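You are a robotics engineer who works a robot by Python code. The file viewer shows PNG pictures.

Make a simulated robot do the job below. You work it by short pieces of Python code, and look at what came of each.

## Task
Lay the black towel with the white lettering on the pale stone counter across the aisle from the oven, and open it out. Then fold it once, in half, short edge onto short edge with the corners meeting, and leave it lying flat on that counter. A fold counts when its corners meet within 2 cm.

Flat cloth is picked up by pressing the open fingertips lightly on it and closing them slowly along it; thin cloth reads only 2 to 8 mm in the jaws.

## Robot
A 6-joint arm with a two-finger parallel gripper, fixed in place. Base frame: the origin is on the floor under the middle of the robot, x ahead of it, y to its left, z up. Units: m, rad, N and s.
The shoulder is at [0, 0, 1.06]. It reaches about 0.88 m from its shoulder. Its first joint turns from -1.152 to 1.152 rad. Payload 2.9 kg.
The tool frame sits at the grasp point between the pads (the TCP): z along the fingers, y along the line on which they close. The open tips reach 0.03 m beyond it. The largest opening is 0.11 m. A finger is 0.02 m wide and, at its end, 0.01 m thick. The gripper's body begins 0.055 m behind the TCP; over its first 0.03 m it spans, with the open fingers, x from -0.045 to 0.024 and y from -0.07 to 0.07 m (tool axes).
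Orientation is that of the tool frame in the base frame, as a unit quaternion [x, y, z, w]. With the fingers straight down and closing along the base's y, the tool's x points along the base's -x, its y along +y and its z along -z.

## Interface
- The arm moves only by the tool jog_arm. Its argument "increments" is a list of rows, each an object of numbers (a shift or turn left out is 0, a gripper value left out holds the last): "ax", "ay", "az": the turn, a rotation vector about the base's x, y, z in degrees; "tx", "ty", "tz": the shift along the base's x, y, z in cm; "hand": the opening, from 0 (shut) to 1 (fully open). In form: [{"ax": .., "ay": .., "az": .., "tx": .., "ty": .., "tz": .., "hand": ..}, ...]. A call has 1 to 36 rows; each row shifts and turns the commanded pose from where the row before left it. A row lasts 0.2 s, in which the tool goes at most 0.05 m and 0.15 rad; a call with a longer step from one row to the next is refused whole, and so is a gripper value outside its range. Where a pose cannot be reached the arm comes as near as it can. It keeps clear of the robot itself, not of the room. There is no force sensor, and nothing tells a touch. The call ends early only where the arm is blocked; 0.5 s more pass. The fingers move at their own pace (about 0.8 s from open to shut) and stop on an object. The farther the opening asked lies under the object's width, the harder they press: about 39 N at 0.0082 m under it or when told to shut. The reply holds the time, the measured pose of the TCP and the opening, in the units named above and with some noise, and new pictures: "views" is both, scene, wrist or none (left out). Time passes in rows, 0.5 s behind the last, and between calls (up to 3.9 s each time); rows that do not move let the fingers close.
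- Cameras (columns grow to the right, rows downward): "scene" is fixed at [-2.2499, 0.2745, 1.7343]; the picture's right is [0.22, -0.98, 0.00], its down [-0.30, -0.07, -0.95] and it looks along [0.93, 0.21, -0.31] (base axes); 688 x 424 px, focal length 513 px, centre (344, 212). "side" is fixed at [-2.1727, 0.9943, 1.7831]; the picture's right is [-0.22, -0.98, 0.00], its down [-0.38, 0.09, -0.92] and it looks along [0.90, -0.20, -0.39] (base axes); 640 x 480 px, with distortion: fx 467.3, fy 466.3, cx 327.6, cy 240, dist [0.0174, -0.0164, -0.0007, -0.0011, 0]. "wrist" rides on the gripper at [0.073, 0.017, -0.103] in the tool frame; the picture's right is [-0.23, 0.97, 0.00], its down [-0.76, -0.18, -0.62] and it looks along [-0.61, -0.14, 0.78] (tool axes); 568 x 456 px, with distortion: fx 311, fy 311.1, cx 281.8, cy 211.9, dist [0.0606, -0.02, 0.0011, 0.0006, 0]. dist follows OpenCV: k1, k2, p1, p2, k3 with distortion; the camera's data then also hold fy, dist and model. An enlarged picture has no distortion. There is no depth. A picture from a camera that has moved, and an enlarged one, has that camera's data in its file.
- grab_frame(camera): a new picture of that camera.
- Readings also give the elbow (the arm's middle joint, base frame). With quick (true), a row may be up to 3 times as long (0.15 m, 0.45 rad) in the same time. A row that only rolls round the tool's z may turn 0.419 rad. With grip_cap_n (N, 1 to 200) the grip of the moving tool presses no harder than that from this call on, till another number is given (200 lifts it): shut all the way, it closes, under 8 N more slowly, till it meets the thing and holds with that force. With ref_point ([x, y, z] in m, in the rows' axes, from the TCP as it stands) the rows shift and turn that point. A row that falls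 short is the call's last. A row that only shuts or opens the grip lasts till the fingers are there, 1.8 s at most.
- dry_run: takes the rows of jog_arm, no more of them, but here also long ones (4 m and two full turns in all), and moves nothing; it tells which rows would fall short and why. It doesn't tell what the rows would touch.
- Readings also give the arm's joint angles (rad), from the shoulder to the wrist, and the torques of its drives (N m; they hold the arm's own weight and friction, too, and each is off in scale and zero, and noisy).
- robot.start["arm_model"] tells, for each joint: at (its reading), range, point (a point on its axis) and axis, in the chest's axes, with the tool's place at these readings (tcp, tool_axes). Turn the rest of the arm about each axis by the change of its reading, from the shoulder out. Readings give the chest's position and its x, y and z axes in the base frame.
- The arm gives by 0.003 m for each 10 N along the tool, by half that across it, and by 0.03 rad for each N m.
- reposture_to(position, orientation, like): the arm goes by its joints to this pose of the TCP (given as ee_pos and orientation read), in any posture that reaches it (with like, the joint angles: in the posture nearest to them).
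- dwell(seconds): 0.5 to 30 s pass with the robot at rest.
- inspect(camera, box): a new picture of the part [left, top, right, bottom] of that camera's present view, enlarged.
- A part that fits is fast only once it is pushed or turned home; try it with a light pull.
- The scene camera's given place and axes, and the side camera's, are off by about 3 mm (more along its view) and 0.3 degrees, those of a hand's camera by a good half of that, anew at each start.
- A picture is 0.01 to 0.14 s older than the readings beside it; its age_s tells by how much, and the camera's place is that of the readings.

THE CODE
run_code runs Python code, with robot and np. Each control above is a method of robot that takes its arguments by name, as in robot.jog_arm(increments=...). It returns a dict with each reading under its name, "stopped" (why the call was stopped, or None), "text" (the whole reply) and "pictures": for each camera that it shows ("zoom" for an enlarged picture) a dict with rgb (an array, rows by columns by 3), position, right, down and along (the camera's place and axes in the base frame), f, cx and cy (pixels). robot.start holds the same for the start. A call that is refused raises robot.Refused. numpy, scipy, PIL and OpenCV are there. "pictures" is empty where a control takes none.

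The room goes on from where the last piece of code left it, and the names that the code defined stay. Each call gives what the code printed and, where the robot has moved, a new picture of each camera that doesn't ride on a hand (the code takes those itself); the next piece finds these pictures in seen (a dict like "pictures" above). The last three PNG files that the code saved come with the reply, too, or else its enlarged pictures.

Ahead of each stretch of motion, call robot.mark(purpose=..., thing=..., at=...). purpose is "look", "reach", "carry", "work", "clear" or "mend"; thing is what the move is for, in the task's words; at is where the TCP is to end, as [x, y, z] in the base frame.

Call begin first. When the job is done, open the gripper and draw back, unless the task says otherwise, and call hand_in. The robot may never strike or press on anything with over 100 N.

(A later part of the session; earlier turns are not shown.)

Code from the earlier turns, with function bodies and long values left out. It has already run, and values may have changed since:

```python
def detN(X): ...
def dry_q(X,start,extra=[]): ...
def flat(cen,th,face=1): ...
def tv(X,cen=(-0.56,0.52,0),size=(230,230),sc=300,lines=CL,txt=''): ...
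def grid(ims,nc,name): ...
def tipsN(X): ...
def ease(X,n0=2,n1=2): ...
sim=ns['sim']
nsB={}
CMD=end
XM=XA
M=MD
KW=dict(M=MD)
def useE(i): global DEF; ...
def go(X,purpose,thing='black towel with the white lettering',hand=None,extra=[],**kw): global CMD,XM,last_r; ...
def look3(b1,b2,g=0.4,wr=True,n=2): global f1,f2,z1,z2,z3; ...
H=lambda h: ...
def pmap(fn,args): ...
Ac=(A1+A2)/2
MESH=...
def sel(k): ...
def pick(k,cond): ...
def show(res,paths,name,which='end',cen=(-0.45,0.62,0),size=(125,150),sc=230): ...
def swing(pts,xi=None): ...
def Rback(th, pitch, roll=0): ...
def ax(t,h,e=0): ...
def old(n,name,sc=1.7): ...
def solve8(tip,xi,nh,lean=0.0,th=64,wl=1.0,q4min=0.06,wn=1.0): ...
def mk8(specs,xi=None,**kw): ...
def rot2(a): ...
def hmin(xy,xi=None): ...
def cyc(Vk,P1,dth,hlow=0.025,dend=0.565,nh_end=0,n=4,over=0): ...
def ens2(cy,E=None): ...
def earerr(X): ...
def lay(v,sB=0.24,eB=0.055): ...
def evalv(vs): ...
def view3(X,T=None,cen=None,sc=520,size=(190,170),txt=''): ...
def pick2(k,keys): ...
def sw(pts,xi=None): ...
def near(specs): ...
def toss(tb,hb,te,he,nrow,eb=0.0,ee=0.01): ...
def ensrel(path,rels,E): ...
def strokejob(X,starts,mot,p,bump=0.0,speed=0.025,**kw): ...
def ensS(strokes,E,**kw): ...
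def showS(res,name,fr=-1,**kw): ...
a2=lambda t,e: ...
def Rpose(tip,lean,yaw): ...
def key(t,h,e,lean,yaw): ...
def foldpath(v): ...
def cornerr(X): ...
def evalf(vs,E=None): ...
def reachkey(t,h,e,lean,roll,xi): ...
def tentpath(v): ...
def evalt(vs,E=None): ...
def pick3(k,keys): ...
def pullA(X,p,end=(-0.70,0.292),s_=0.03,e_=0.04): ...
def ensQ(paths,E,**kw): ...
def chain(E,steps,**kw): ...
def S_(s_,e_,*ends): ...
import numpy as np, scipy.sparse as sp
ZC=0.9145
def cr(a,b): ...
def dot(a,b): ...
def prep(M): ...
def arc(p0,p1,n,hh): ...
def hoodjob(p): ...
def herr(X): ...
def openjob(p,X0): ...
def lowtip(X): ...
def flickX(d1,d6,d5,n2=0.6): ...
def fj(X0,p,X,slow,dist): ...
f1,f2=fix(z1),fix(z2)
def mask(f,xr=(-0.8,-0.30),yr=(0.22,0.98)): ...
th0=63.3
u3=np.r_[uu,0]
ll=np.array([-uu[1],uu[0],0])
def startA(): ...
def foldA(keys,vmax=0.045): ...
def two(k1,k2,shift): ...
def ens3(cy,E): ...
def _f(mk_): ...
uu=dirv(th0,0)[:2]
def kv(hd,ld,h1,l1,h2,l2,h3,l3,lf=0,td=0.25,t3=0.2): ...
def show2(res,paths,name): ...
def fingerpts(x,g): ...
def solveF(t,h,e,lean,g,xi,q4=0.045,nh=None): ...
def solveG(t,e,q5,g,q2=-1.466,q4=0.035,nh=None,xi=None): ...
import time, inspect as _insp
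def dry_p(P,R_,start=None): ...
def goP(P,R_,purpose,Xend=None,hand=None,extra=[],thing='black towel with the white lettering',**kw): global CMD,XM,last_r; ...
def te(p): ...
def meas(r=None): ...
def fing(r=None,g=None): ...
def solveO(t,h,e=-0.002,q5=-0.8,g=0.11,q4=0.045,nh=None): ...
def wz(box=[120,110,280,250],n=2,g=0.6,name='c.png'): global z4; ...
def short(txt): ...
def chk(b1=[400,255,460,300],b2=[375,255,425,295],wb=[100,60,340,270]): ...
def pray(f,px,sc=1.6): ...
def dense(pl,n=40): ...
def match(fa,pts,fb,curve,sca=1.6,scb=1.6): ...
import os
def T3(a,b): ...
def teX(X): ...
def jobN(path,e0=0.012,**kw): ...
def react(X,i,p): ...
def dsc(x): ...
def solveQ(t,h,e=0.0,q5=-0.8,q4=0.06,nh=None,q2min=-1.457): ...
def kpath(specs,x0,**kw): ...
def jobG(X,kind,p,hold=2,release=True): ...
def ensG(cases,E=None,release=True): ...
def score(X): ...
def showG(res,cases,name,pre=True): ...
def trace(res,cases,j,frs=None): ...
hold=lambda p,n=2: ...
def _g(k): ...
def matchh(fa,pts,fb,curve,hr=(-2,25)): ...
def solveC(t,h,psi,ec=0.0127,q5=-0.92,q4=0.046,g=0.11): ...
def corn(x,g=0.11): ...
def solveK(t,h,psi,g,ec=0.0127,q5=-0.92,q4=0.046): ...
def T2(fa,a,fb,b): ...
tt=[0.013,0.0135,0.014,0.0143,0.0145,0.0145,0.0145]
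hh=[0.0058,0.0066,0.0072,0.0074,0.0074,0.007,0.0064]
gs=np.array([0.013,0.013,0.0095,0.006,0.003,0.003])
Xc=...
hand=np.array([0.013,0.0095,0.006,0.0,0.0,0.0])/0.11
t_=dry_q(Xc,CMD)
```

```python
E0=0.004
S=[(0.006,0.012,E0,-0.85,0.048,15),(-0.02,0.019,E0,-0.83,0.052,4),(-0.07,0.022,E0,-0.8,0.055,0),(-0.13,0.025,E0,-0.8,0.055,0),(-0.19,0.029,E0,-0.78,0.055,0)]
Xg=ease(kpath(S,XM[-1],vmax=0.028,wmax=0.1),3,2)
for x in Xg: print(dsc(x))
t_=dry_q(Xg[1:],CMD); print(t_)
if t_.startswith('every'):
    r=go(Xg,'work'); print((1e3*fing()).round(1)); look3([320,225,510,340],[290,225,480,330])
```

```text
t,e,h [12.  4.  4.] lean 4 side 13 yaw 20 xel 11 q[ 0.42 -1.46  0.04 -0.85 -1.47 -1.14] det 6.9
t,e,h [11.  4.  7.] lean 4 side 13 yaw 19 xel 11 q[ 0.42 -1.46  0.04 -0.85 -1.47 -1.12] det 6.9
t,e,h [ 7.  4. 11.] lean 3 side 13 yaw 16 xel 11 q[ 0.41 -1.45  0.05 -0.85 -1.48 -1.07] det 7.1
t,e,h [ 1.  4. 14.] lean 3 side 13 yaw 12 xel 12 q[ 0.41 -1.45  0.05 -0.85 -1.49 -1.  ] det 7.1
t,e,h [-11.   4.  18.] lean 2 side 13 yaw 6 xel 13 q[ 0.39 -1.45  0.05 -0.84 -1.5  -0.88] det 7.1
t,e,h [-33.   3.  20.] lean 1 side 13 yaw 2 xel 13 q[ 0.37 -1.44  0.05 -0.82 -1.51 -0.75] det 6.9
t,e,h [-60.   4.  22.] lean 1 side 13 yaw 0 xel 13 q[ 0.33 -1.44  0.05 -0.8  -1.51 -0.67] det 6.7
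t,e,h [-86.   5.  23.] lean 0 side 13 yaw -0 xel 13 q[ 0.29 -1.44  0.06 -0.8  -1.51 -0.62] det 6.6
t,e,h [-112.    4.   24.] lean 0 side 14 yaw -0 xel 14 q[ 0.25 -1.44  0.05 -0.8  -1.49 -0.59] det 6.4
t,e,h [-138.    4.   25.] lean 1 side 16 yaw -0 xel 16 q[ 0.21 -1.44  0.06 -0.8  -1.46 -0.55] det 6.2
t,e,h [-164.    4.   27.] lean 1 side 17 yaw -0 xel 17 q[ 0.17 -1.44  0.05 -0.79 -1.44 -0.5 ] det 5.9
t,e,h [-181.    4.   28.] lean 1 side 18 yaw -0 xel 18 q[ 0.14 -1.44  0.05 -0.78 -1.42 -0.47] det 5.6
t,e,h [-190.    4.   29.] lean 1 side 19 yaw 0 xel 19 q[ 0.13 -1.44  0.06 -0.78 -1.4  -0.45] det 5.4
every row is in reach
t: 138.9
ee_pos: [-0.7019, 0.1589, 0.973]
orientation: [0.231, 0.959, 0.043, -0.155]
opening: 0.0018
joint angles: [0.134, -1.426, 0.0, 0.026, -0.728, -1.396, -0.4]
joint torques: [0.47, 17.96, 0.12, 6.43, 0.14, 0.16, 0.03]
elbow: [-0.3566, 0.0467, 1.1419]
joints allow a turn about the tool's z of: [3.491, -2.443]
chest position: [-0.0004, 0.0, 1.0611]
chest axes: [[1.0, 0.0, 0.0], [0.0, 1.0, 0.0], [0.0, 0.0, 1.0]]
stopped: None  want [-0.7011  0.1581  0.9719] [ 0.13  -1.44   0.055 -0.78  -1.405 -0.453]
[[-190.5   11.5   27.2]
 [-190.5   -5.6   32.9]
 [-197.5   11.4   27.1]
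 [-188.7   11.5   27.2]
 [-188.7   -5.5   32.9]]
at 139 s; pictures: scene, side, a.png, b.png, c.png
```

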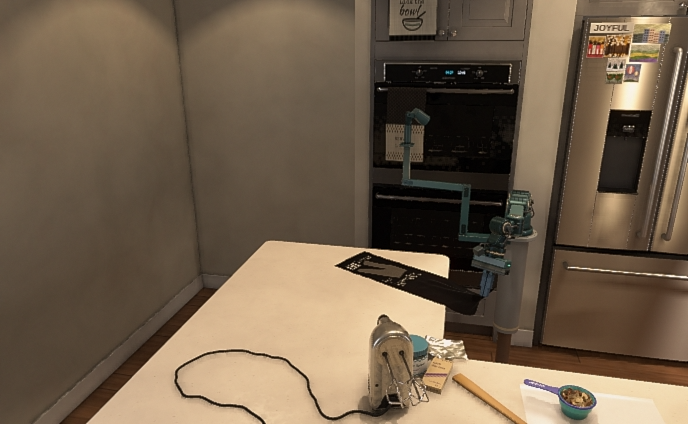

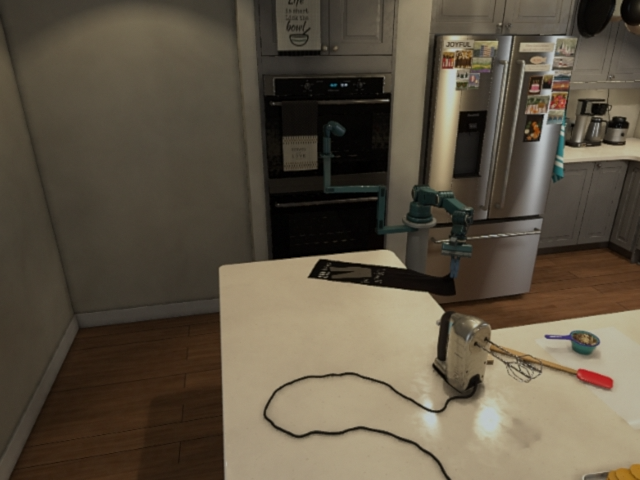

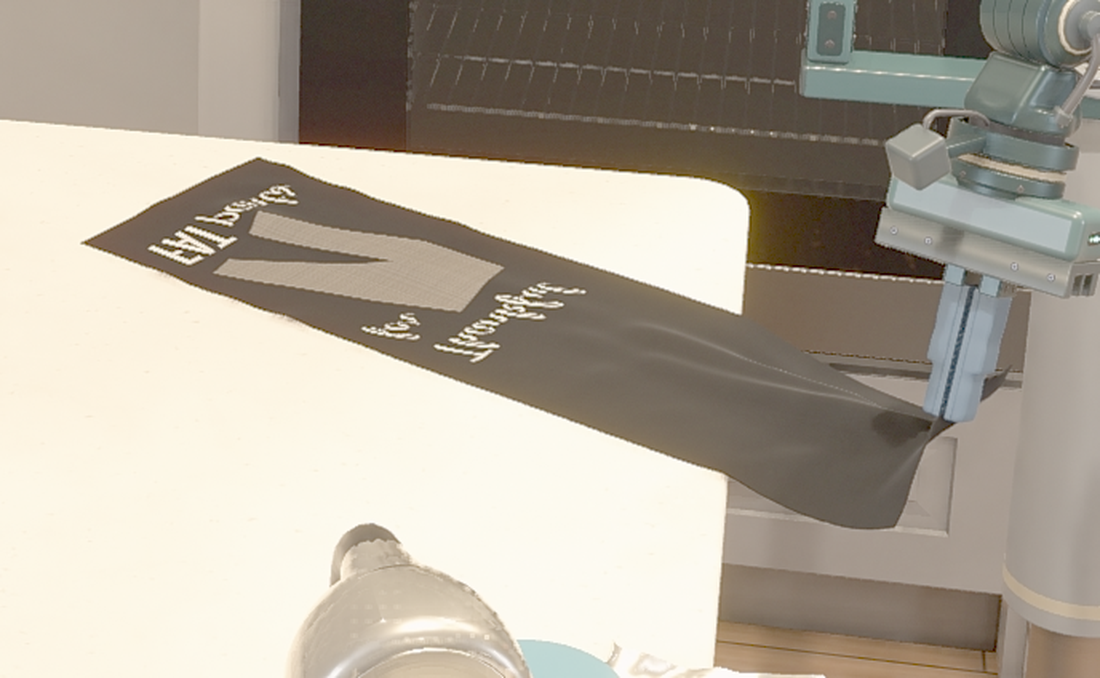

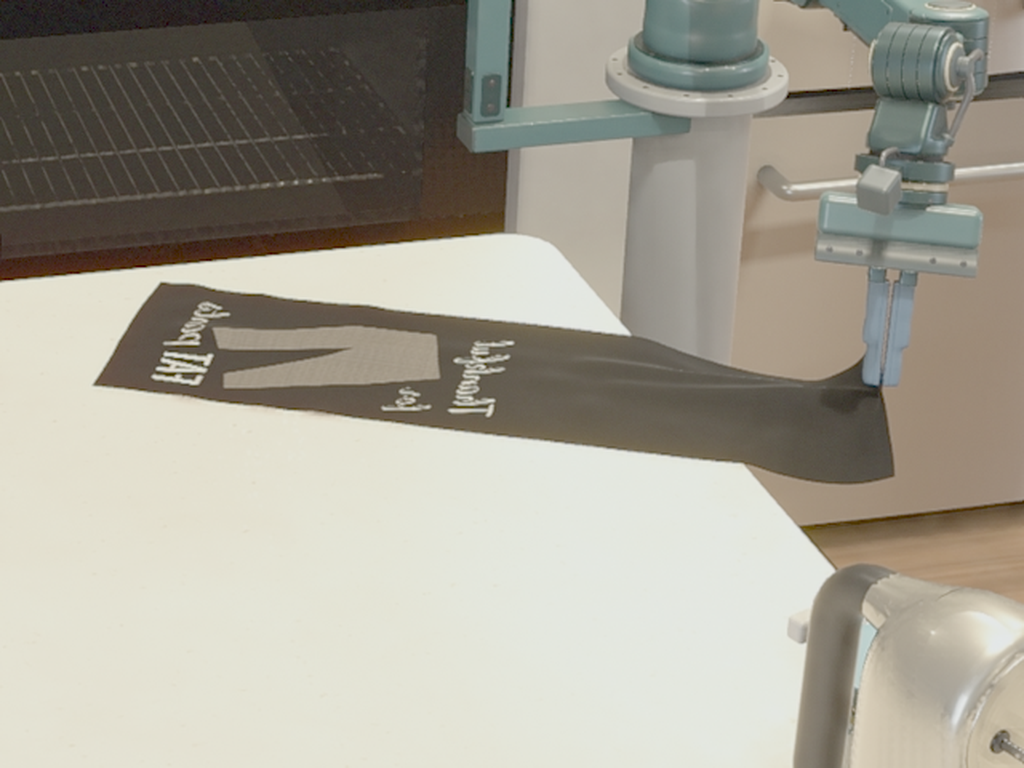

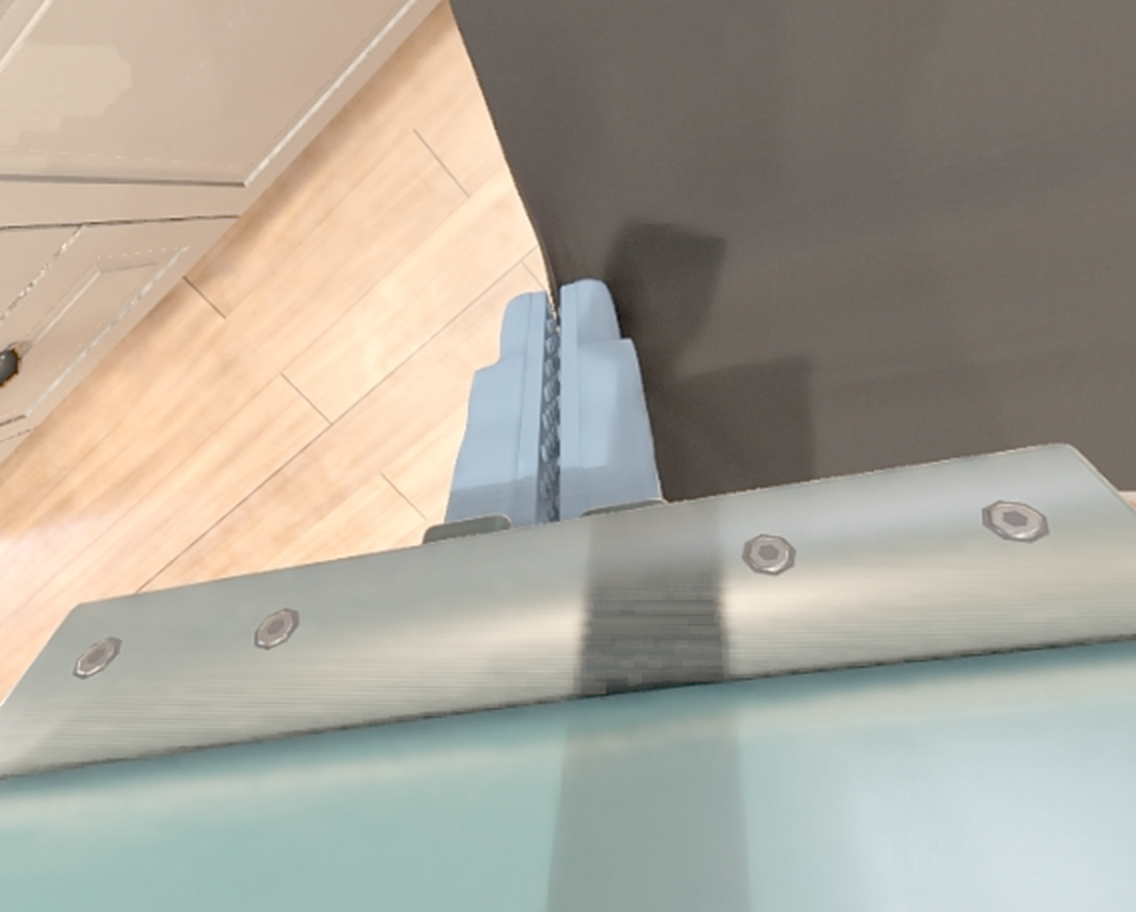

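```python
print('B2',T3((81,243),(93,385)),'B1',T3((259,157),(161,283)),'A2',T3((895,526),(894,476)))
fB1,fB2=f1,f2
look3([435,270,510,325],[405,255,470,305],wr=False,g=0.35,n=4)
```

```text
B2 (array([375. , -79.8,   1. ]), 0.0003) B1 (array([372.4, 108.4,  -0.4]), 0.0009) A2 (array([-201.4,  -84.6,    4.5]), 0.0004)
at 139 s; pictures: a.png, b.png
```

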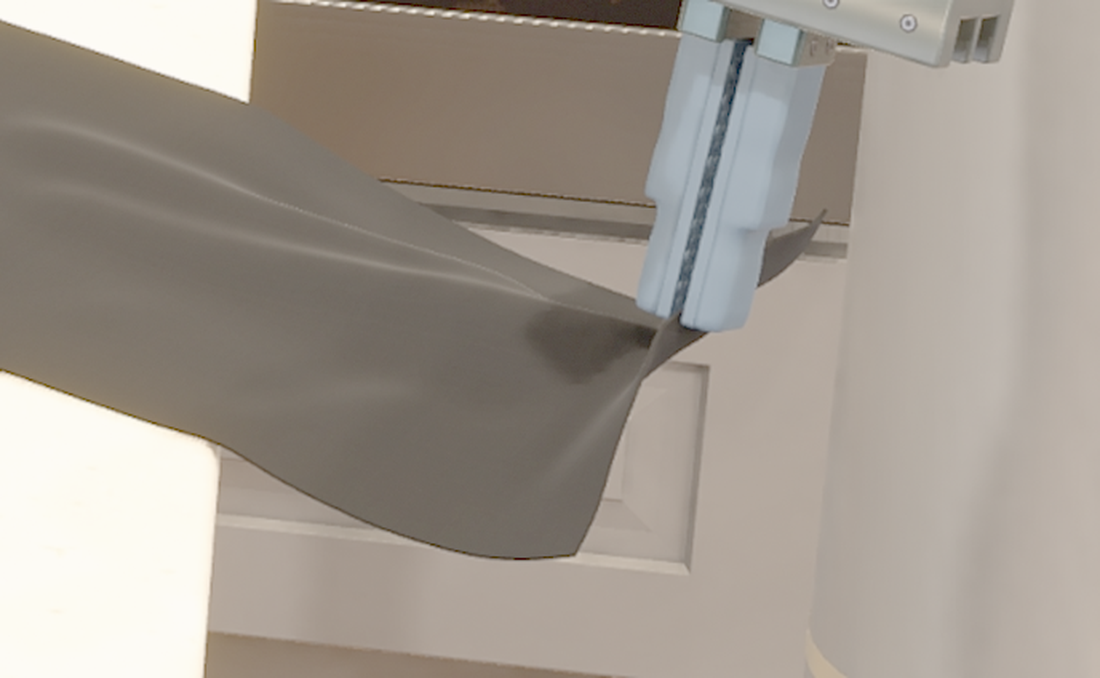

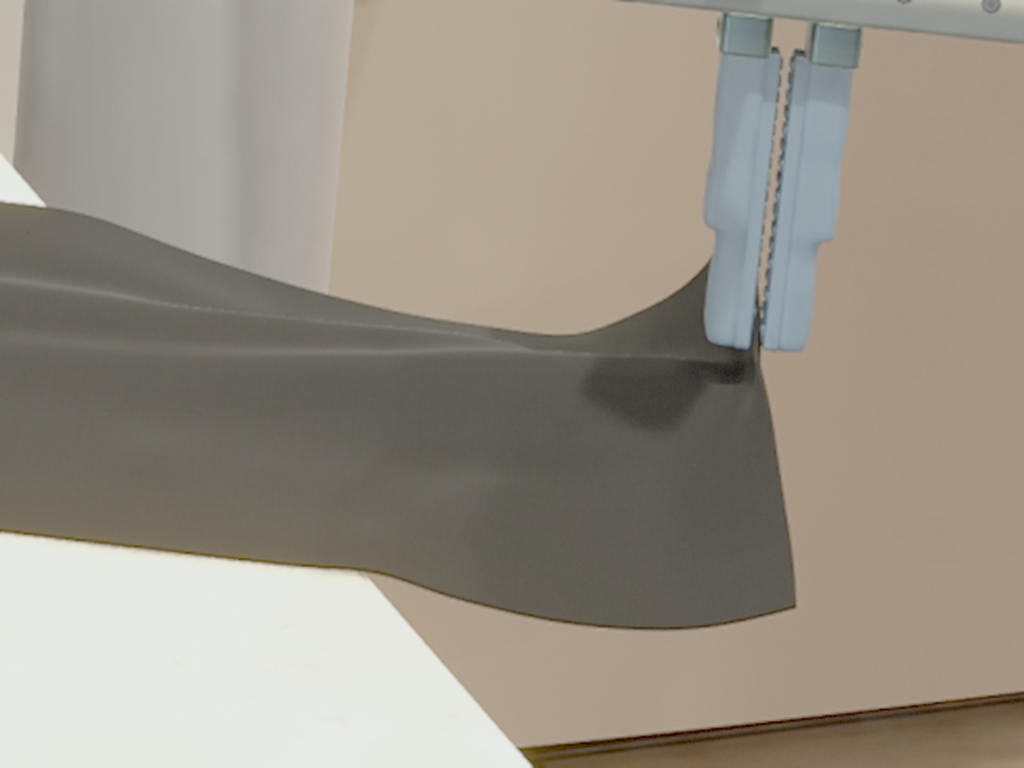

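```python
fD1,fD2=f1,f2
o,d=pray(f1,(824,208)); pin3=ax(-0.19,0.038,0.008); ss=np.linspace(1.4,2.2,801); Pq=o+ss[:,None]*d; dd=np.linalg.norm(Pq-pin3,axis=1)
for L_ in (0.080,0.085): i=np.where((dd[1:]-L_)*(dd[:-1]-L_)<0)[0]; print(L_,[(1e3*te(Pq[k])[0]).round(0) for k in i])
print('outer edge'); matchh(f1,[(230,448),(300,487),(380,527),(450,550),(510,558),(576,554)],f2,[(250,560),(365,572),(430,591),(500,609),(580,623),(660,628),(730,622),(795,606)],hr=(-40,30))
print('inner edge'); matchh(f1,[(260,106),(320,143),(400,192),(480,235),(560,272),(630,297)],f2,[(45,207),(90,216),(170,245),(260,276),(350,301),(450,321),(560,335),(610,325),(660,300),(708,258)],hr=(-70,30))
MESH.update({'13u':(13,39,-1,None),'13v':(13,39,1,None),'14v':(14,41,1,None),'12u':(12,35,-1,None),'12v':(12,35,1,None),'11v':(11,31,1,None)})
def pinset(phi=25,bite=0.008):
    i=int(np.argmin(np.abs(M.uv[:M.nx,0]+0.006))); pin=[M.I[0,i],M.I[0,i+1],M.I[1,i]]; d=M.uv[pin]-M.uv[pin[0]]; a=np.radians(phi)
    return pin,np.c_[M.uv[pin[0],0]+0.002+d[:,0]*np.cos(a)-d[:,1]*np.sin(a),0*d[:,0],-bite+d[:,0]*np.sin(a)+d[:,1]*np.cos(a)]
def jobD(p,X=Xg):
    p=dict(p); pin,lc=pinset(p.get('phi',25)); T,Rs=tipsN(X); X0=flat(Ac+uu*M.L/2-ll[:2]*0.001,th0+180,-1); X0[:,2]+=1e-4*np.random.RandomState(1).rand(M.N)
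    K=T[:,None]+np.array([0,0,0.002])+np.einsum('nij,kj->nki',Rs,lc); K[:,:,2]=np.maximum(K[:,:,2],ZC+0.0015); Km=(X0[pin]+K[0])/2; Km[:2,2]+=0.003
    return dict(X0=X0,pin=pin,K=np.r_[X0[pin][None],Km[None],K],extra=1.2,**p)
def rep(X):
    Y=teX(X); I=M.I; return f"A2 {Y[I[0,-1]].round(0)} A1 {Y[I[0,0]].round(0)} sagO {Y[I[:,-1],2].min():.0f} sagI {Y[I[:,0]][np.argmin(Y[I[:,0],2])].round(0)} B {Y[I[-1],0].mean():.0f}"
PS=[dict(cb=cb,kc=kc,ks=1,nl=1,mu=0.65,mucc=0.65,phi=25) for cb in (0.009,0.013,0.017) for kc in (1,0.1)]
def _g(k):
    sel(k); ps=[p for p in PS if p['cb']<=1.05*M.hy]; return [(k,p,x[-1]) for p,x in zip(ps,sim([jobD(p) for p in ps],**KW))]
t0=time.time(); RD=[x for o in pmap(_g,['14u','14v','14a','12u','12v','12a']) for x in o]; print(time.time()-t0)
for k,p,x in RD: sel(k); print(k,p['cb'],p['kc'],rep(x))
```

```text
0.08 [array([-236.,  -31.,   91.]), array([-189.,   87.,   29.])]
0.085 [array([-238.,  -36.,   93.]), array([-187.,   92.,   26.])]
outer edge
(230, 448) [[-101.1, -77.0, -4.4, -0.0]]
(300, 487) [[-121.9, -77.3, -8.4, -0.0]]
(380, 527) [[-148.2, -83.9, -7.7, -0.1]]
(450, 550) [-170.   -88.6   -4.3   -0.2]
(510, 558) [[-184.7, -84.9, -2.9, 0.0]]
(576, 554) [-202.   -84.8    4.6    0.2]
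inner edge
(260, 106) [[-10.4, 106.0, -3.3, -0.1]]
(320, 143) [[-33.4, 99.7, -5.6, -0.2]]
(400, 192) [[-60.0, 98.3, -12.2, -0.1]]
(480, 235) [[-87.0, 95.1, -15.9, -0.0]]
(560, 272) [[-115.2, 87.4, -15.2, -0.1]]
(630, 297) [[-130.8, 100.5, -23.1, -0.1], [-148.0, 60.2, -0.8, 0.1]]
42.89688205718994
14u 0.009 1 A2 [-188.  -54.  -30.] A1 [-184.   27.  -48.] sagO -30 sagI [-184.   27.  -48.] B 393
14u 0.009 0.1 A2 [-176.  -46.  -36.] A1 [-180.   20.  -49.] sagO -36 sagI [-180.   20.  -49.] B 396
14u 0.013 1 A2 [-196.  -84.    1.] A1 [-178.   16.  -49.] sagO -7 sagI [-178.   16.  -49.] B 392
14u 0.013 0.1 A2 [-184.  -61.  -28.] A1 [-170.   10.  -47.] sagO -28 sagI [-170.   10.  -47.] B 395
14v 0.009 1 A2 [-177.  -36.  -43.] A1 [-191.   45.  -31.] sagO -43 sagI [-191.   45.  -31.] B 392
14v 0.009 0.1 A2 [-168.  -19.  -47.] A1 [-191.   68.  -24.] sagO -47 sagI [-134.   83.  -27.] B 395
14v 0.013 1 A2 [-181.  -40.  -40.] A1 [-194.   53.  -28.] sagO -40 sagI [-194.   53.  -28.] B 391
14v 0.013 0.1 A2 [-174.  -33.  -44.] A1 [-188.   92.   -0.] sagO -44 sagI [-120.   91.  -23.] B 395
14a 0.009 1 A2 [-182.  -46.  -33.] A1 [-182.   39.  -19.] sagO -33 sagI [-125.   78.  -26.] B 391
14a 0.009 0.1 A2 [-170.  -26.  -41.] A1 [-175.   18.  -49.] sagO -41 sagI [-175.   18.  -49.] B 394
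14a 0.013 1 A2 [-178.  -36.  -36.] A1 [-176.   16.  -48.] sagO -36 sagI [-176.   16.  -48.] B 390
14a 0.013 0.1 A2 [-175.  -35.  -40.] A1 [-172.   17.  -48.] sagO -40 sagI [-172.   17.  -48.] B 393
12u 0.009 1 A2 [-199.  -74.   -9.] A1 [-185.   18.  -48.] sagO -12 sagI [-185.   18.  -48.] B 386
12u 0.009 0.1 A2 [-185.  -52.  -32.] A1 [-183.   18.  -48.] sagO -32 sagI [-183.   18.  -48.] B 389
12u 0.013 1 A2 [-198.  -84.    4.] A1 [-191.   38.  -42.] sagO -10 sagI [-191.   38.  -42.] B 386
12u 0.013 0.1 A2 [-194.  -82.   -2.] A1 [-179.   17.  -47.] sagO -9 sagI [-179.   17.  -47.] B 389
12u 0.017 1 A2 [-196.  -88.   13.] A1 [-193.   43.  -38.] sagO -6 sagI [-193.   43.  -38.] B 386
12u 0.017 0.1 A2 [-194.  -84.    4.] A1 [-169.   10.  -45.] sagO -7 sagI [-169.   10.  -45.] B 389
12v 0.009 1 A2 [-189.  -45.  -39.] A1 [-203.   73.   -8.] sagO -39 sagI [-101.   95.  -12.] B 385
12v 0.009 0.1 A2 [-177.  -32.  -45.] A1 [-197.   79.  -10.] sagO -45 sagI [-112.   88.  -23.] B 389
12v 0.013 1 A2 [-193.  -52.  -35.] A1 [-187.   99.   37.] sagO -35 sagI [-84. 100. -11.] B 385
12v 0.013 0.1 A2 [-177.  -31.  -44.] A1 [-186.   97.   16.] sagO -44 sagI [-112.   94.  -21.] B 389
12v 0.017 1 A2 [-197.  -60.  -25.] A1 [-190.  100.   37.] sagO -25 sagI [-84. 101.  -8.] B 385
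12v 0.017 0.1 A2 [-189.  -49.  -36.] A1 [-188.   97.   18.] sagO -36 sagI [-96.  98. -18.] B 388
12a 0.009 1 A2 [-199.  -72.   -9.] A1 [-187.   33.  -31.] sagO -15 sagI [-187.   33.  -31.] B 384
12a 0.009 0.1 A2 [-176.  -32.  -43.] A1 [-187.   33.  -34.] sagO -43 sagI [-187.   33.  -34.] B 386
12a 0.013 1 A2 [-188.  -47.  -35.] A1 [-190.   38.  -30.] sagO -35 sagI [-190.   38.  -30.] B 384
12a 0.013 0.1 A2 [-188.  -45.  -39.] A1 [-183.   30.  -35.] sagO -39 sagI [-183.   30.  -35.] B 386
12a 0.017 1 A2 [-202.  -78.   -8.] A1 [-198.   57.  -24.] sagO -14 sagI [-198.   57.  -24.] B 384
12a 0.017 0.1 A2 [-196.  -59.  -29.] A1 [-192.   44.  -33.] sagO -29 sagI [-192.   44.  -33.] B 386
at 139 s; pictures: none, as the robot has not moved
```

```python
_mesh0=nsB['mesh']
def setM(nx,ny,dg,pad=None,L=0.578):
    global M,KW,sim,DEF
    M=_mesh0(nx,ny,dg,L=L); M.pad=[0]; KW=dict(M=M); sim=nsB['sim']; DEF={}
PS=[dict(cb=cb,kc=kc,ks=1,nl=1,mu=0.65,mucc=0.65,phi=phi) for cb in (0.014,0.018,0.022) for kc,phi in ((1,25),(0.1,25),(0.3,10))]
def _g(k):
    sel(k); ps=PS; return [(k,p,x[-1]) for p,x in zip(ps,sim([jobD(p) for p in ps],dt=0.00025,**KW))]
t0=time.time(); RD2=[x for o in pmap(_g,['12u','12v','12a','14u']) for x in o]; print(time.time()-t0)
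for k,p,x in RD2: sel(k); print(k,p['cb'],p['kc'],p['phi'],rep(x))
```

```text
72.05145478248596
12u 0.014 1 25 A2 [-195.  -89.   22.] A1 [-204.   67.  -19.] sagO -5 sagI [-204.   67.  -19.] B 372
12u 0.014 0.1 25 A2 [-196.  -87.   15.] A1 [-191.   40.  -40.] sagO -8 sagI [-191.   40.  -40.] B 373
12u 0.014 0.3 10 A2 [-190.  -89.   41.] A1 [-204.   74.  -15.] sagO -1 sagI [-140.   84.  -22.] B 372
12u 0.018 1 25 A2 [-196.  -88.   22.] A1 [-204.   77.   -5.] sagO -4 sagI [-107.   95.  -14.] B 372
12u 0.018 0.1 25 A2 [-197.  -87.   17.] A1 [-196.   51.  -30.] sagO -5 sagI [-196.   51.  -30.] B 373
12u 0.018 0.3 10 A2 [-188.  -89.   46.] A1 [-206.   86.    0.] sagO 1 sagI [-141.   88.  -18.] B 372
12u 0.022 1 25 A2 [-198.  -88.   22.] A1 [-205.   90.   12.] sagO -2 sagI [-107.   97.  -11.] B 372
12u 0.022 0.1 25 A2 [-198.  -88.   18.] A1 [-206.   81.   -6.] sagO -4 sagI [-123.   93.  -15.] B 373
12u 0.022 0.3 10 A2 [-190.  -89.   47.] A1 [-199.   95.   16.] sagO 2 sagI [-124.   90.  -14.] B 372
12v 0.014 1 25 A2 [-202.  -80.    0.] A1 [-206.   62.  -17.] sagO -14 sagI [-206.   62.  -17.] B 371
12v 0.014 0.1 25 A2 [-191.  -49.  -34.] A1 [-182.   98.   38.] sagO -34 sagI [-105.   97.  -14.] B 373
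12v 0.014 0.3 10 A2 [-188.  -56.  -25.] A1 [-193.   97.   20.] sagO -25 sagI [-123.   91.  -16.] B 372
12v 0.018 1 25 A2 [-195.  -88.   19.] A1 [-191.   98.   43.] sagO -9 sagI [-73. 101.  -6.] B 371
12v 0.018 0.1 25 A2 [-200.  -63.  -21.] A1 [-188.   98.   38.] sagO -21 sagI [-88. 100. -10.] B 373
12v 0.018 0.3 10 A2 [-193.  -55.  -25.] A1 [-198.   96.   20.] sagO -25 sagI [-123.   93.  -12.] B 372
12v 0.022 1 25 A2 [-196.  -88.   21.] A1 [-193.   98.   43.] sagO -6 sagI [-73. 102.  -5.] B 371
12v 0.022 0.1 25 A2 [-201.  -83.    6.] A1 [-191.   98.   38.] sagO -11 sagI [-88. 101.  -9.] B 373
12v 0.022 0.3 10 A2 [-203.  -75.   -2.] A1 [-200.   96.   20.] sagO -3 sagI [-107.   95.   -9.] B 372
12a 0.014 1 25 A2 [-203.  -81.    5.] A1 [-195.   52.  -25.] sagO -9 sagI [-195.   52.  -25.] B 372
12a 0.014 0.1 25 A2 [-203.  -73.  -13.] A1 [-190.   43.  -29.] sagO -14 sagI [-190.   43.  -29.] B 372
12a 0.014 0.3 10 A2 [-189.  -54.  -26.] A1 [-204.   83.    1.] sagO -26 sagI [-141.   86.  -21.] B 372
12a 0.018 1 25 A2 [-198.  -87.   17.] A1 [-204.   69.  -15.] sagO -8 sagI [-204.   69.  -15.] B 371
12a 0.018 0.1 25 A2 [-203.  -83.    5.] A1 [-206.   81.   -4.] sagO -10 sagI [-107.   94.  -14.] B 372
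12a 0.018 0.3 10 A2 [-200.  -67.  -15.] A1 [-196.   95.   16.] sagO -15 sagI [-141.   88.  -17.] B 372
12a 0.022 1 25 A2 [-198.  -88.   19.] A1 [-208.   84.    1.] sagO -6 sagI [-108.   97.  -10.] B 371
12a 0.022 0.1 25 A2 [-200.  -86.   12.] A1 [-196.   97.   30.] sagO -8 sagI [-107.   97.  -11.] B 372
12a 0.022 0.3 10 A2 [-205.  -82.   10.] A1 [-198.   96.   18.] sagO -2 sagI [-124.   91.  -14.] B 372
14u 0.014 1 25 A2 [-196.  -87.   17.] A1 [-193.   56.  -27.] sagO -6 sagI [-193.   56.  -27.] B 375
14u 0.014 0.1 25 A2 [-197.  -86.   11.] A1 [-186.   31.  -44.] sagO -7 sagI [-186.   31.  -44.] B 377
14u 0.014 0.3 10 A2 [-201.  -83.   15.] A1 [-196.   50.  -32.] sagO 0 sagI [-196.   50.  -32.] B 375
14u 0.018 1 25 A2 [-197.  -88.   20.] A1 [-198.   62.  -23.] sagO -3 sagI [-198.   62.  -23.] B 375
14u 0.018 0.1 25 A2 [-197.  -87.   14.] A1 [-188.   37.  -38.] sagO -4 sagI [-188.   37.  -38.] B 377
14u 0.018 0.3 10 A2 [-192.  -90.   39.] A1 [-200.   62.  -26.] sagO 1 sagI [-200.   62.  -26.] B 375
14u 0.022 1 25 A2 [-198.  -88.   21.] A1 [-204.   85.    1.] sagO -1 sagI [-105.   96.  -10.] B 375
14u 0.022 0.1 25 A2 [-197.  -87.   15.] A1 [-189.   40.  -37.] sagO -3 sagI [-189.   40.  -37.] B 377
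14u 0.022 0.3 10 A2 [-191.  -90.   43.] A1 [-200.   94.   11.] sagO 2 sagI [-134.   89.  -15.] B 375
at 139 s; pictures: none, as the robot has not moved
```

```python
def _g(k):
    sel(k); base=[dict(cb=0.024,kc=1,ks=1,nl=1,mu=0.65,mucc=0.65,phi=phi) for phi in (25,35)]
    xs=[x[-1] for x in sim([jobD(p) for p in base],dt=0.00025,**KW)]
    jobs=[];ps=[]
    for b,x in zip(base,xs):
        for cb,kc in ((0.013,1),(0.016,1),(0.016,0.2),(0.019,0.1),(0.019,1)):
            p={**b,'cb':cb,'kc':kc}; j=jobD(p); j.update(X0=x,K=j['K'][-2:].copy(),extra=1.5); j['K'][0]=j['K'][1]; jobs.append(j); ps.append(p)
    return [(k,p,x[-1]) for p,x in zip(ps,sim(jobs,dt=0.00025,**KW))]
t0=time.time(); RD3=[x for o in pmap(_g,['12u','12v','12a','14v','14a','11v']) for x in o]; print(time.time()-t0)
def err(x):
    Y=teX(x); I=M.I; return np.linalg.norm(Y[I[0,-1]]-[-201,-85,4.5])+np.linalg.norm(Y[I[0,0]]-[-188,89,27])+abs(Y[I[:,-1],2].min()+8)+abs(Y[I[:,0],2].min()+17)
for n_,(k,p,x) in enumerate(RD3):
    sel(k)
    if err(x)<75: print(n_,k,p['cb'],p['kc'],p['phi'],rep(x),'err %.0f'%err(x))
```

```text
113.32975602149963
1 12u 0.016 1 25 A2 [-196.  -88.   22.] A1 [-203.   73.   -8.] sagO -5 sagI [-107.   95.  -16.] B 371 err 64
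4 12u 0.019 1 25 A2 [-197.  -88.   22.] A1 [-205.   79.   -5.] sagO -3 sagI [-108.   96.  -13.] B 371 err 65
9 12u 0.019 1 35 A2 [-202.  -84.    6.] A1 [-201.   71.  -11.] sagO -7 sagI [-108.   99.  -11.] B 372 err 53
10 12v 0.013 1 25 A2 [-201.  -67.  -10.] A1 [-188.   98.   44.] sagO -10 sagI [-73. 101.  -7.] B 371 err 55
11 12v 0.016 1 25 A2 [-204.  -76.   -2.] A1 [-190.   98.   44.] sagO -9 sagI [-73. 101.  -7.] B 371 err 42
12 12v 0.016 0.2 25 A2 [-199.  -60.  -23.] A1 [-186.   98.   41.] sagO -23 sagI [-90. 100. -11.] B 371 err 75
13 12v 0.019 0.1 25 A2 [-205.  -76.   -6.] A1 [-189.   98.   38.] sagO -12 sagI [-89. 100. -12.] B 371 err 37
14 12v 0.019 1 25 A2 [-196.  -88.   20.] A1 [-192.   98.   44.] sagO -8 sagI [-73. 102.  -6.] B 371 err 47
15 12v 0.013 1 35 A2 [-197.  -82.    0.] A1 [-177.   94.   58.] sagO -19 sagI [-74. 104.  -6.] B 371 err 63
16 12v 0.016 1 35 A2 [-199.  -83.    2.] A1 [-182.   95.   58.] sagO -16 sagI [-56. 105.  -5.] B 371 err 57
18 12v 0.019 0.1 35 A2 [-203.  -80.   -4.] A1 [-183.   97.   52.] sagO -15 sagI [-72. 104. -10.] B 371 err 51
19 12v 0.019 1 35 A2 [-200.  -83.    3.] A1 [-184.   95.   58.] sagO -14 sagI [-56. 105.  -4.] B 371 err 53
20 12a 0.013 1 25 A2 [-204.  -81.    4.] A1 [-203.   81.    2.] sagO -8 sagI [-108.   95.  -14.] B 371 err 39
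21 12a 0.016 1 25 A2 [-199.  -86.   16.] A1 [-199.   92.   26.] sagO -8 sagI [-108.   96.  -13.] B 371 err 27
22 12a 0.016 0.2 25 A2 [-204.  -82.    5.] A1 [-199.   57.  -23.] sagO -9 sagI [-199.   57.  -23.] B 371 err 72
23 12a 0.019 0.1 25 A2 [-202.  -85.   10.] A1 [-205.   70.  -15.] sagO -9 sagI [-205.   70.  -15.] B 371 err 57
24 12a 0.019 1 25 A2 [-198.  -88.   19.] A1 [-193.   97.   36.] sagO -7 sagI [-108.   98.  -11.] B 371 err 36
25 12a 0.013 1 35 A2 [-200.  -82.    0.] A1 [-201.   83.   13.] sagO -17 sagI [-92. 101. -10.] B 370 err 42
26 12a 0.016 1 35 A2 [-202.  -83.    2.] A1 [-202.   90.   21.] sagO -13 sagI [-91. 102.  -9.] B 371 err 32
27 12a 0.016 0.2 35 A2 [-203.  -81.   -1.] A1 [-199.   61.  -17.] sagO -14 sagI [-199.   61.  -17.] B 371 err 67
28 12a 0.019 0.1 35 A2 [-203.  -81.   -0.] A1 [-205.   73.   -9.] sagO -13 sagI [-108.   99.  -12.] B 371 err 59
29 12a 0.019 1 35 A2 [-202.  -83.    3.] A1 [-206.   90.   17.] sagO -11 sagI [-91. 102.  -7.] B 371 err 37
31 14v 0.016 1 25 A2 [-200.  -66.  -17.] A1 [-188.   99.   41.] sagO -17 sagI [-76. 100.  -6.] B 374 err 66
33 14v 0.019 0.1 25 A2 [-203.  -78.   -5.] A1 [-190.   99.   34.] sagO -11 sagI [-90. 100. -12.] B 374 err 31
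34 14v 0.019 1 25 A2 [-200.  -86.   12.] A1 [-191.   99.   41.] sagO -8 sagI [-76. 101.  -5.] B 374 err 37
36 14v 0.016 1 35 A2 [-202.  -76.   -8.] A1 [-182.   96.   56.] sagO -16 sagI [-62. 104.  -5.] B 374 err 67
37 14v 0.016 0.2 35 A2 [-202.  -75.  -12.] A1 [-181.   97.   52.] sagO -17 sagI [-75. 103.  -8.] B 374 err 64
38 14v 0.019 0.1 35 A2 [-202.  -78.   -7.] A1 [-183.   98.   46.] sagO -16 sagI [-75. 103. -10.] B 374 err 50
39 14v 0.019 1 35 A2 [-200.  -82.    1.] A1 [-185.   97.   55.] sagO -14 sagI [-61. 104.  -3.] B 374 err 53
40 14a 0.013 1 25 A2 [-201.  -84.   10.] A1 [-202.   83.    4.] sagO -6 sagI [-92.  97.  -9.] B 374 err 44
41 14a 0.016 1 25 A2 [-201.  -86.   14.] A1 [-200.   69.  -10.] sagO -4 sagI [-200.   69.  -10.] B 374 err 65
43 14a 0.019 0.1 25 A2 [-201.  -85.   10.] A1 [-203.   75.   -9.] sagO -6 sagI [-91.  98. -10.] B 374 err 56
44 14a 0.019 1 25 A2 [-199.  -88.   19.] A1 [-192.   98.   41.] sagO -3 sagI [-76. 100.  -5.] B 374 err 50
45 14a 0.013 1 35 A2 [-201.  -83.    2.] A1 [-198.   72.   -1.] sagO -11 sagI [-77. 101.  -6.] B 374 err 51
46 14a 0.016 1 35 A2 [-202.  -83.    4.] A1 [-200.   73.   -0.] sagO -9 sagI [-62. 103.  -4.] B 374 err 49
47 14a 0.016 0.2 35 A2 [-202.  -82.    2.] A1 [-199.   68.   -6.] sagO -10 sagI [-199.   68.   -6.] B 374 err 58
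49 14a 0.019 1 35 A2 [-202.  -84.    5.] A1 [-202.   76.    0.] sagO -7 sagI [-47. 104.  -2.] B 374 err 50
50 11v 0.013 1 25 A2 [-198.  -86.   22.] A1 [-185.   98.   48.] sagO -9 sagI [-76. 100.  -7.] B 368 err 51
51 11v 0.016 1 25 A2 [-195.  -88.   25.] A1 [-188.   98.   47.] sagO -7 sagI [-76. 100.  -7.] B 368 err 55
52 11v 0.016 0.2 25 A2 [-206.  -66.   -8.] A1 [-188.   98.   45.] sagO -9 sagI [-76. 100. -10.] B 368 err 51
53 11v 0.019 0.1 25 A2 [-208.  -75.    1.] A1 [-187.   99.   43.] sagO -9 sagI [-95.  99. -13.] B 368 err 37
54 11v 0.019 1 25 A2 [-196.  -88.   26.] A1 [-190.   98.   47.] sagO -6 sagI [-76. 100.  -7.] B 368 err 57
56 11v 0.016 1 35 A2 [-190.  -84.   11.] A1 [-176.   94.   63.] sagO -20 sagI [-57. 104.  -7.] B 368 err 74
57 11v 0.016 0.2 35 A2 [-203.  -72.   -7.] A1 [-174.   95.   61.] sagO -19 sagI [-76. 103.  -9.] B 368 err 74
58 11v 0.019 0.1 35 A2 [-202.  -81.    5.] A1 [-178.   96.   58.] sagO -15 sagI [-75. 103. -11.] B 368 err 50
59 11v 0.019 1 35 A2 [-194.  -84.   11.] A1 [-179.   95.   63.] sagO -17 sagI [-57. 104.  -6.] B 368 err 66
at 139 s; pictures: none, as the robot has not moved
```

```python
def ls(x):
    T,R_=tipsN(x); return 1e3*(T[0,2]-ZC),np.degrees(np.arcsin(R_[0,:,2]@u3)),np.degrees(np.arcsin(R_[0,:,2]@ll)),detN(x[None])[0]
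for t_,h_,e_ in [(-0.27,0.035,0.004),(-0.22,0.08,0.005),(-0.12,0.12,0.008),(-0.12,0.18,0.008),(0.0,0.11,0.01),(0.1,0.08,0.013),(0.2,0.05,0.015),(0.25,0.03,0.017),(0.28,0.02,0.017)]:
    print(t_,h_,' | '.join("%.2f: h%.0f l%.0f s%.0f d%.1f"%(q5,*ls(solveQ(t_,h_,e_,q5=q5,q4=0.055))) for q5 in (-1.3,-1.1,0.3,0.6,0.9,1.1,1.2,1.3,1.4)))
```

```text
-0.27 0.035 -1.30: h201 l31 s58 d-5.6 | -1.10: h55 l12 s37 d4.6 | 0.30: h35 l-9 s18 d-0.1 | 0.60: h35 l-13 s19 d2.4 | 0.90: h35 l-21 s19 d4.8 | 1.10: h55 l-33 s19 d4.6 | 1.20: h80 l-42 s19 d3.0 | 1.30: h202 l-70 s19 d-5.6 | 1.40: h174 l-69 s15 d-3.9
-0.22 0.08 -1.30: h81 l24 s39 d3.2 | -1.10: h80 l7 s29 d7.1 | 0.30: h80 l-6 s18 d0.8 | 0.60: h80 l-8 s19 d3.5 | 0.90: h80 l-13 s20 d6.4 | 1.10: h80 l-22 s20 d7.1 | 1.20: h80 l-29 s20 d6.2 | 1.30: h81 l-43 s19 d3.2 | 1.40: h174 l-66 s18 d-3.9
-0.12 0.12 -1.30: h120 l10 s27 d9.2 | -1.10: h120 l1 s23 d9.6 | 0.30: h120 l-1 s15 d1.9 | 0.60: h120 l-1 s17 d4.7 | 0.90: h120 l-3 s20 d8.0 | 1.10: h120 l-7 s21 d9.6 | 1.20: h120 l-11 s22 d9.8 | 1.30: h120 l-17 s23 d9.2 | 1.40: h120 l-30 s22 d6.6
-0.12 0.18 -1.30: h180 l9 s32 d8.9 | -1.10: h180 l-0 s28 d9.3 | 0.30: h180 l-2 s20 d1.9 | 0.60: h180 l-1 s22 d4.6 | 0.90: h180 l-3 s25 d7.8 | 1.10: h180 l-7 s26 d9.3 | 1.20: h180 l-11 s27 d9.5 | 1.30: h180 l-17 s27 d8.9 | 1.40: h180 l-30 s27 d6.3
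0.0 0.11 -1.30: h110 l9 s22 d10.6 | -1.10: h110 l1 s19 d10.3 | 0.30: h110 l2 s12 d2.2 | 0.60: h110 l3 s14 d5.0 | 0.90: h110 l3 s17 d8.5 | 1.10: h110 l-0 s19 d10.3 | 1.20: h110 l-3 s21 d10.7 | 1.30: h110 l-8 s22 d10.6 | 1.40: h110 l-17 s24 d9.1
0.1 0.08 -1.30: h80 l18 s19 d9.4 | -1.10: h80 l7 s18 d9.7 | 0.30: h80 l3 s12 d1.9 | 0.60: h80 l4 s13 d4.7 | 0.90: h80 l3 s16 d8.1 | 1.10: h80 l-1 s19 d9.7 | 1.20: h80 l-4 s22 d10.0 | 1.30: h80 l-10 s24 d9.4 | 1.40: h80 l-22 s28 d6.7
0.2 0.05 -1.30: h66 l39 s17 d4.5 | -1.10: h50 l21 s17 d7.4 | 0.30: h50 l4 s15 d0.9 | 0.60: h50 l3 s17 d3.6 | 0.90: h50 l-1 s22 d6.6 | 1.10: h50 l-7 s26 d7.4 | 1.20: h50 l-13 s30 d6.7 | 1.30: h66 l-21 s36 d4.5 | 1.40: h174 l-36 s50 d-3.9
0.25 0.03 -1.30: h111 l53 s16 d0.7 | -1.10: h45 l29 s17 d5.5 | 0.30: h30 l5 s18 d0.2 | 0.60: h30 l3 s21 d2.8 | 0.90: h30 l-3 s26 d5.3 | 1.10: h45 l-10 s33 d5.5 | 1.20: h64 l-15 s39 d4.3 | 1.30: h111 l-24 s48 d0.7 | 1.40: h174 l-33 s53 d-3.9
0.28 0.02 -1.30: h185 l70 s16 d-4.5 | -1.10: h60 l36 s18 d4.1 | 0.30: h24 l6 s20 d-0.4 | 0.60: h27 l3 s24 d2.1 | 0.90: h38 l-3 s31 d4.5 | 1.10: h60 l-11 s39 d4.1 | 1.20: h89 l-17 s47 d2.2 | 1.30: h185 l-27 s60 d-4.5 | 1.40: h174 l-31 s55 d-3.9
at 139 s; pictures: none, as the robot has not moved
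```

```python
import pickle,glob
E3=[RD3[i] for i in (11,13,20,26,9,53)]
def jobF(p,X0,X,release=True,hold=2,extra=1.0):
    pin,lc=pinset(p['phi']); T,Rs=tipsN(np.array(list(X)+[X[-1]]*hold)); K=T[:,None]+np.array([0,0,0.002])+np.einsum('nij,kj->nki',Rs,lc)
    j=dict(X0=X0,pin=pin,K=K,extra=extra if release else 0.3,**p)
    if release: j['rel']=len(K)
    return j
def bg(name,paths,E,release=True,chunk=12,**kw):
    for f in glob.glob(f'/tmp/{name}_*.pk'): os.remove(f)
    tasks=[]
    for k in dict.fromkeys(e[0] for e in E):
        L=[(m,j) for j in range(len(paths)) for m,e in enumerate(E) if e[0]==k]
        tasks+=[(k,[L[i] for i in c]) for c in np.array_split(np.arange(len(L)),int(np.ceil(len(L)/chunk)))]
    tasks.sort(key=lambda t:-len(t[1])*MESH[t[0]][0]**2)
    for w in range(2):
        pid=os.fork()
        if pid==0:
            try:
                if os.fork()==0:
                    for n_,(k,L) in enumerate(tasks):
                        try: os.close(os.open(f'/tmp/{name}_lock{n_}.pk',os.O_CREAT|os.O_EXCL))
                        except FileExistsError: continue
                        sel(k); r=sim([jobF({**E[m][1],**kw},E[m][2],paths[j],release) for m,j in L],dt=0.00025,**KW)
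                        pickle.dump(dict(zip(L,r)),open(f'/tmp/{name}_tmp{n_}','wb')); os.rename(f'/tmp/{name}_tmp{n_}',f'/tmp/{name}_res{n_}.pk')
            finally: os._exit(0)
        os.waitpid(pid,0)
    BG[name]=(len(tasks),paths,E)
BG={}
def wait(name,tmax=200):
    t0=time.time()
    while len(glob.glob(f'/tmp/{name}_res*.pk'))<BG[name][0] and time.time()-t0<tmax: time.sleep(2)
    fs=glob.glob(f'/tmp/{name}_res*.pk'); print(len(fs),'of',BG[name][0],'after %.0f s'%(time.time()-t0)); o={}
    for f in fs: o.update(pickle.load(open(f,'rb')))
    return o
def showF(name,o,fn='a.png',js=None,pre=True):
    _,paths,E=BG[name]; ims=[]
    for j in (js if js is not None else range(len(paths))):
        for fr in ((len(paths[j])+1,-1) if pre else (-1,)):
            for m,e in enumerate(E):
                sel(e[0])
                if (m,j) not in o: ims.append(np.full((118,100,3),255,np.uint8)); continue
                Y=o[m,j][fr]; sc=score(Y); ims.append(tv(Y,cen=(-0.545,0.48,0),size=(100,118),sc=280,txt=f'{j}:{sc[0]:.0f} {sc[1]:.0f} {sc[3]:.0f}'))
    grid(ims,2*len(E),fn)
xs0=XM[-1].copy()
def PATH(mid,td=-0.268,end=(0.278,0.03,0.016,0.7,0.05,0),vmax=0.044,q5d=-0.7,**kw): return ease(kpath([(td,0.036,0.004,q5d,0.06,0)]+mid+[end],xs0,vmax=vmax,**kw),1,2)
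m1=[(-0.21,0.075,0.005,0,0.2,0),(-0.12,0.12,0.008,1.3,0.08,0),(0,0.11,0.01,1.38,0.06,0),(0.1,0.08,0.013,1.3,0.06,0),(0.2,0.05,0.015,1.1,0.055,0)]
m2=[(-0.21,0.075,0.005,0,0.2,0),(-0.12,0.12,0.008,0.9,0.08,0),(0,0.11,0.01,0.9,0.06,0),(0.1,0.08,0.013,0.85,0.06,0),(0.2,0.05,0.015,0.8,0.055,0)]
m3=[(-0.21,0.06,0.005,0,0.15,0),(-0.12,0.07,0.008,0.9,0.08,0),(0,0.06,0.01,0.9,0.06,0),(0.1,0.05,0.013,0.85,0.06,0),(0.2,0.04,0.015,0.8,0.055,0)]
m4=[(-0.21,0.06,0.005,-0.8,0.06,0),(-0.12,0.07,0.008,-1.0,0.06,0),(0,0.06,0.01,-1.0,0.06,0),(0.1,0.05,0.013,-0.9,0.06,0),(0.2,0.04,0.015,-0.7,0.055,0)]
m5=[(-0.21,0.09,0.005,-0.8,0.06,0),(-0.12,0.12,0.008,-1.2,0.06,0),(0,0.11,0.01,-1.3,0.06,0),(0.1,0.08,0.013,-1.1,0.06,0),(0.2,0.05,0.015,-0.8,0.055,0)]
m6=[(-0.21,0.06,0.005,0,0.15,0),(-0.12,0.07,0.008,1.3,0.08,0),(0,0.06,0.01,1.35,0.06,0),(0.1,0.05,0.013,1.25,0.06,0),(0.2,0.042,0.015,1.0,0.055,0)]
en=(0.278,0.027,0.016,-0.55,0.05,0)
PT1=[PATH(m1),PATH(m2),PATH(m3),PATH(m4,end=en),PATH(m5,end=en),PATH(m6)]
print([len(p) for p in PT1]); bg('b1',PT1,E3); o1=wait('b1',230); showF('b1',o1)
```

```text
[27, 24, 24, 18, 19, 27]
4 of 4 after 156 s
at 139 s; pictures: a.png
```

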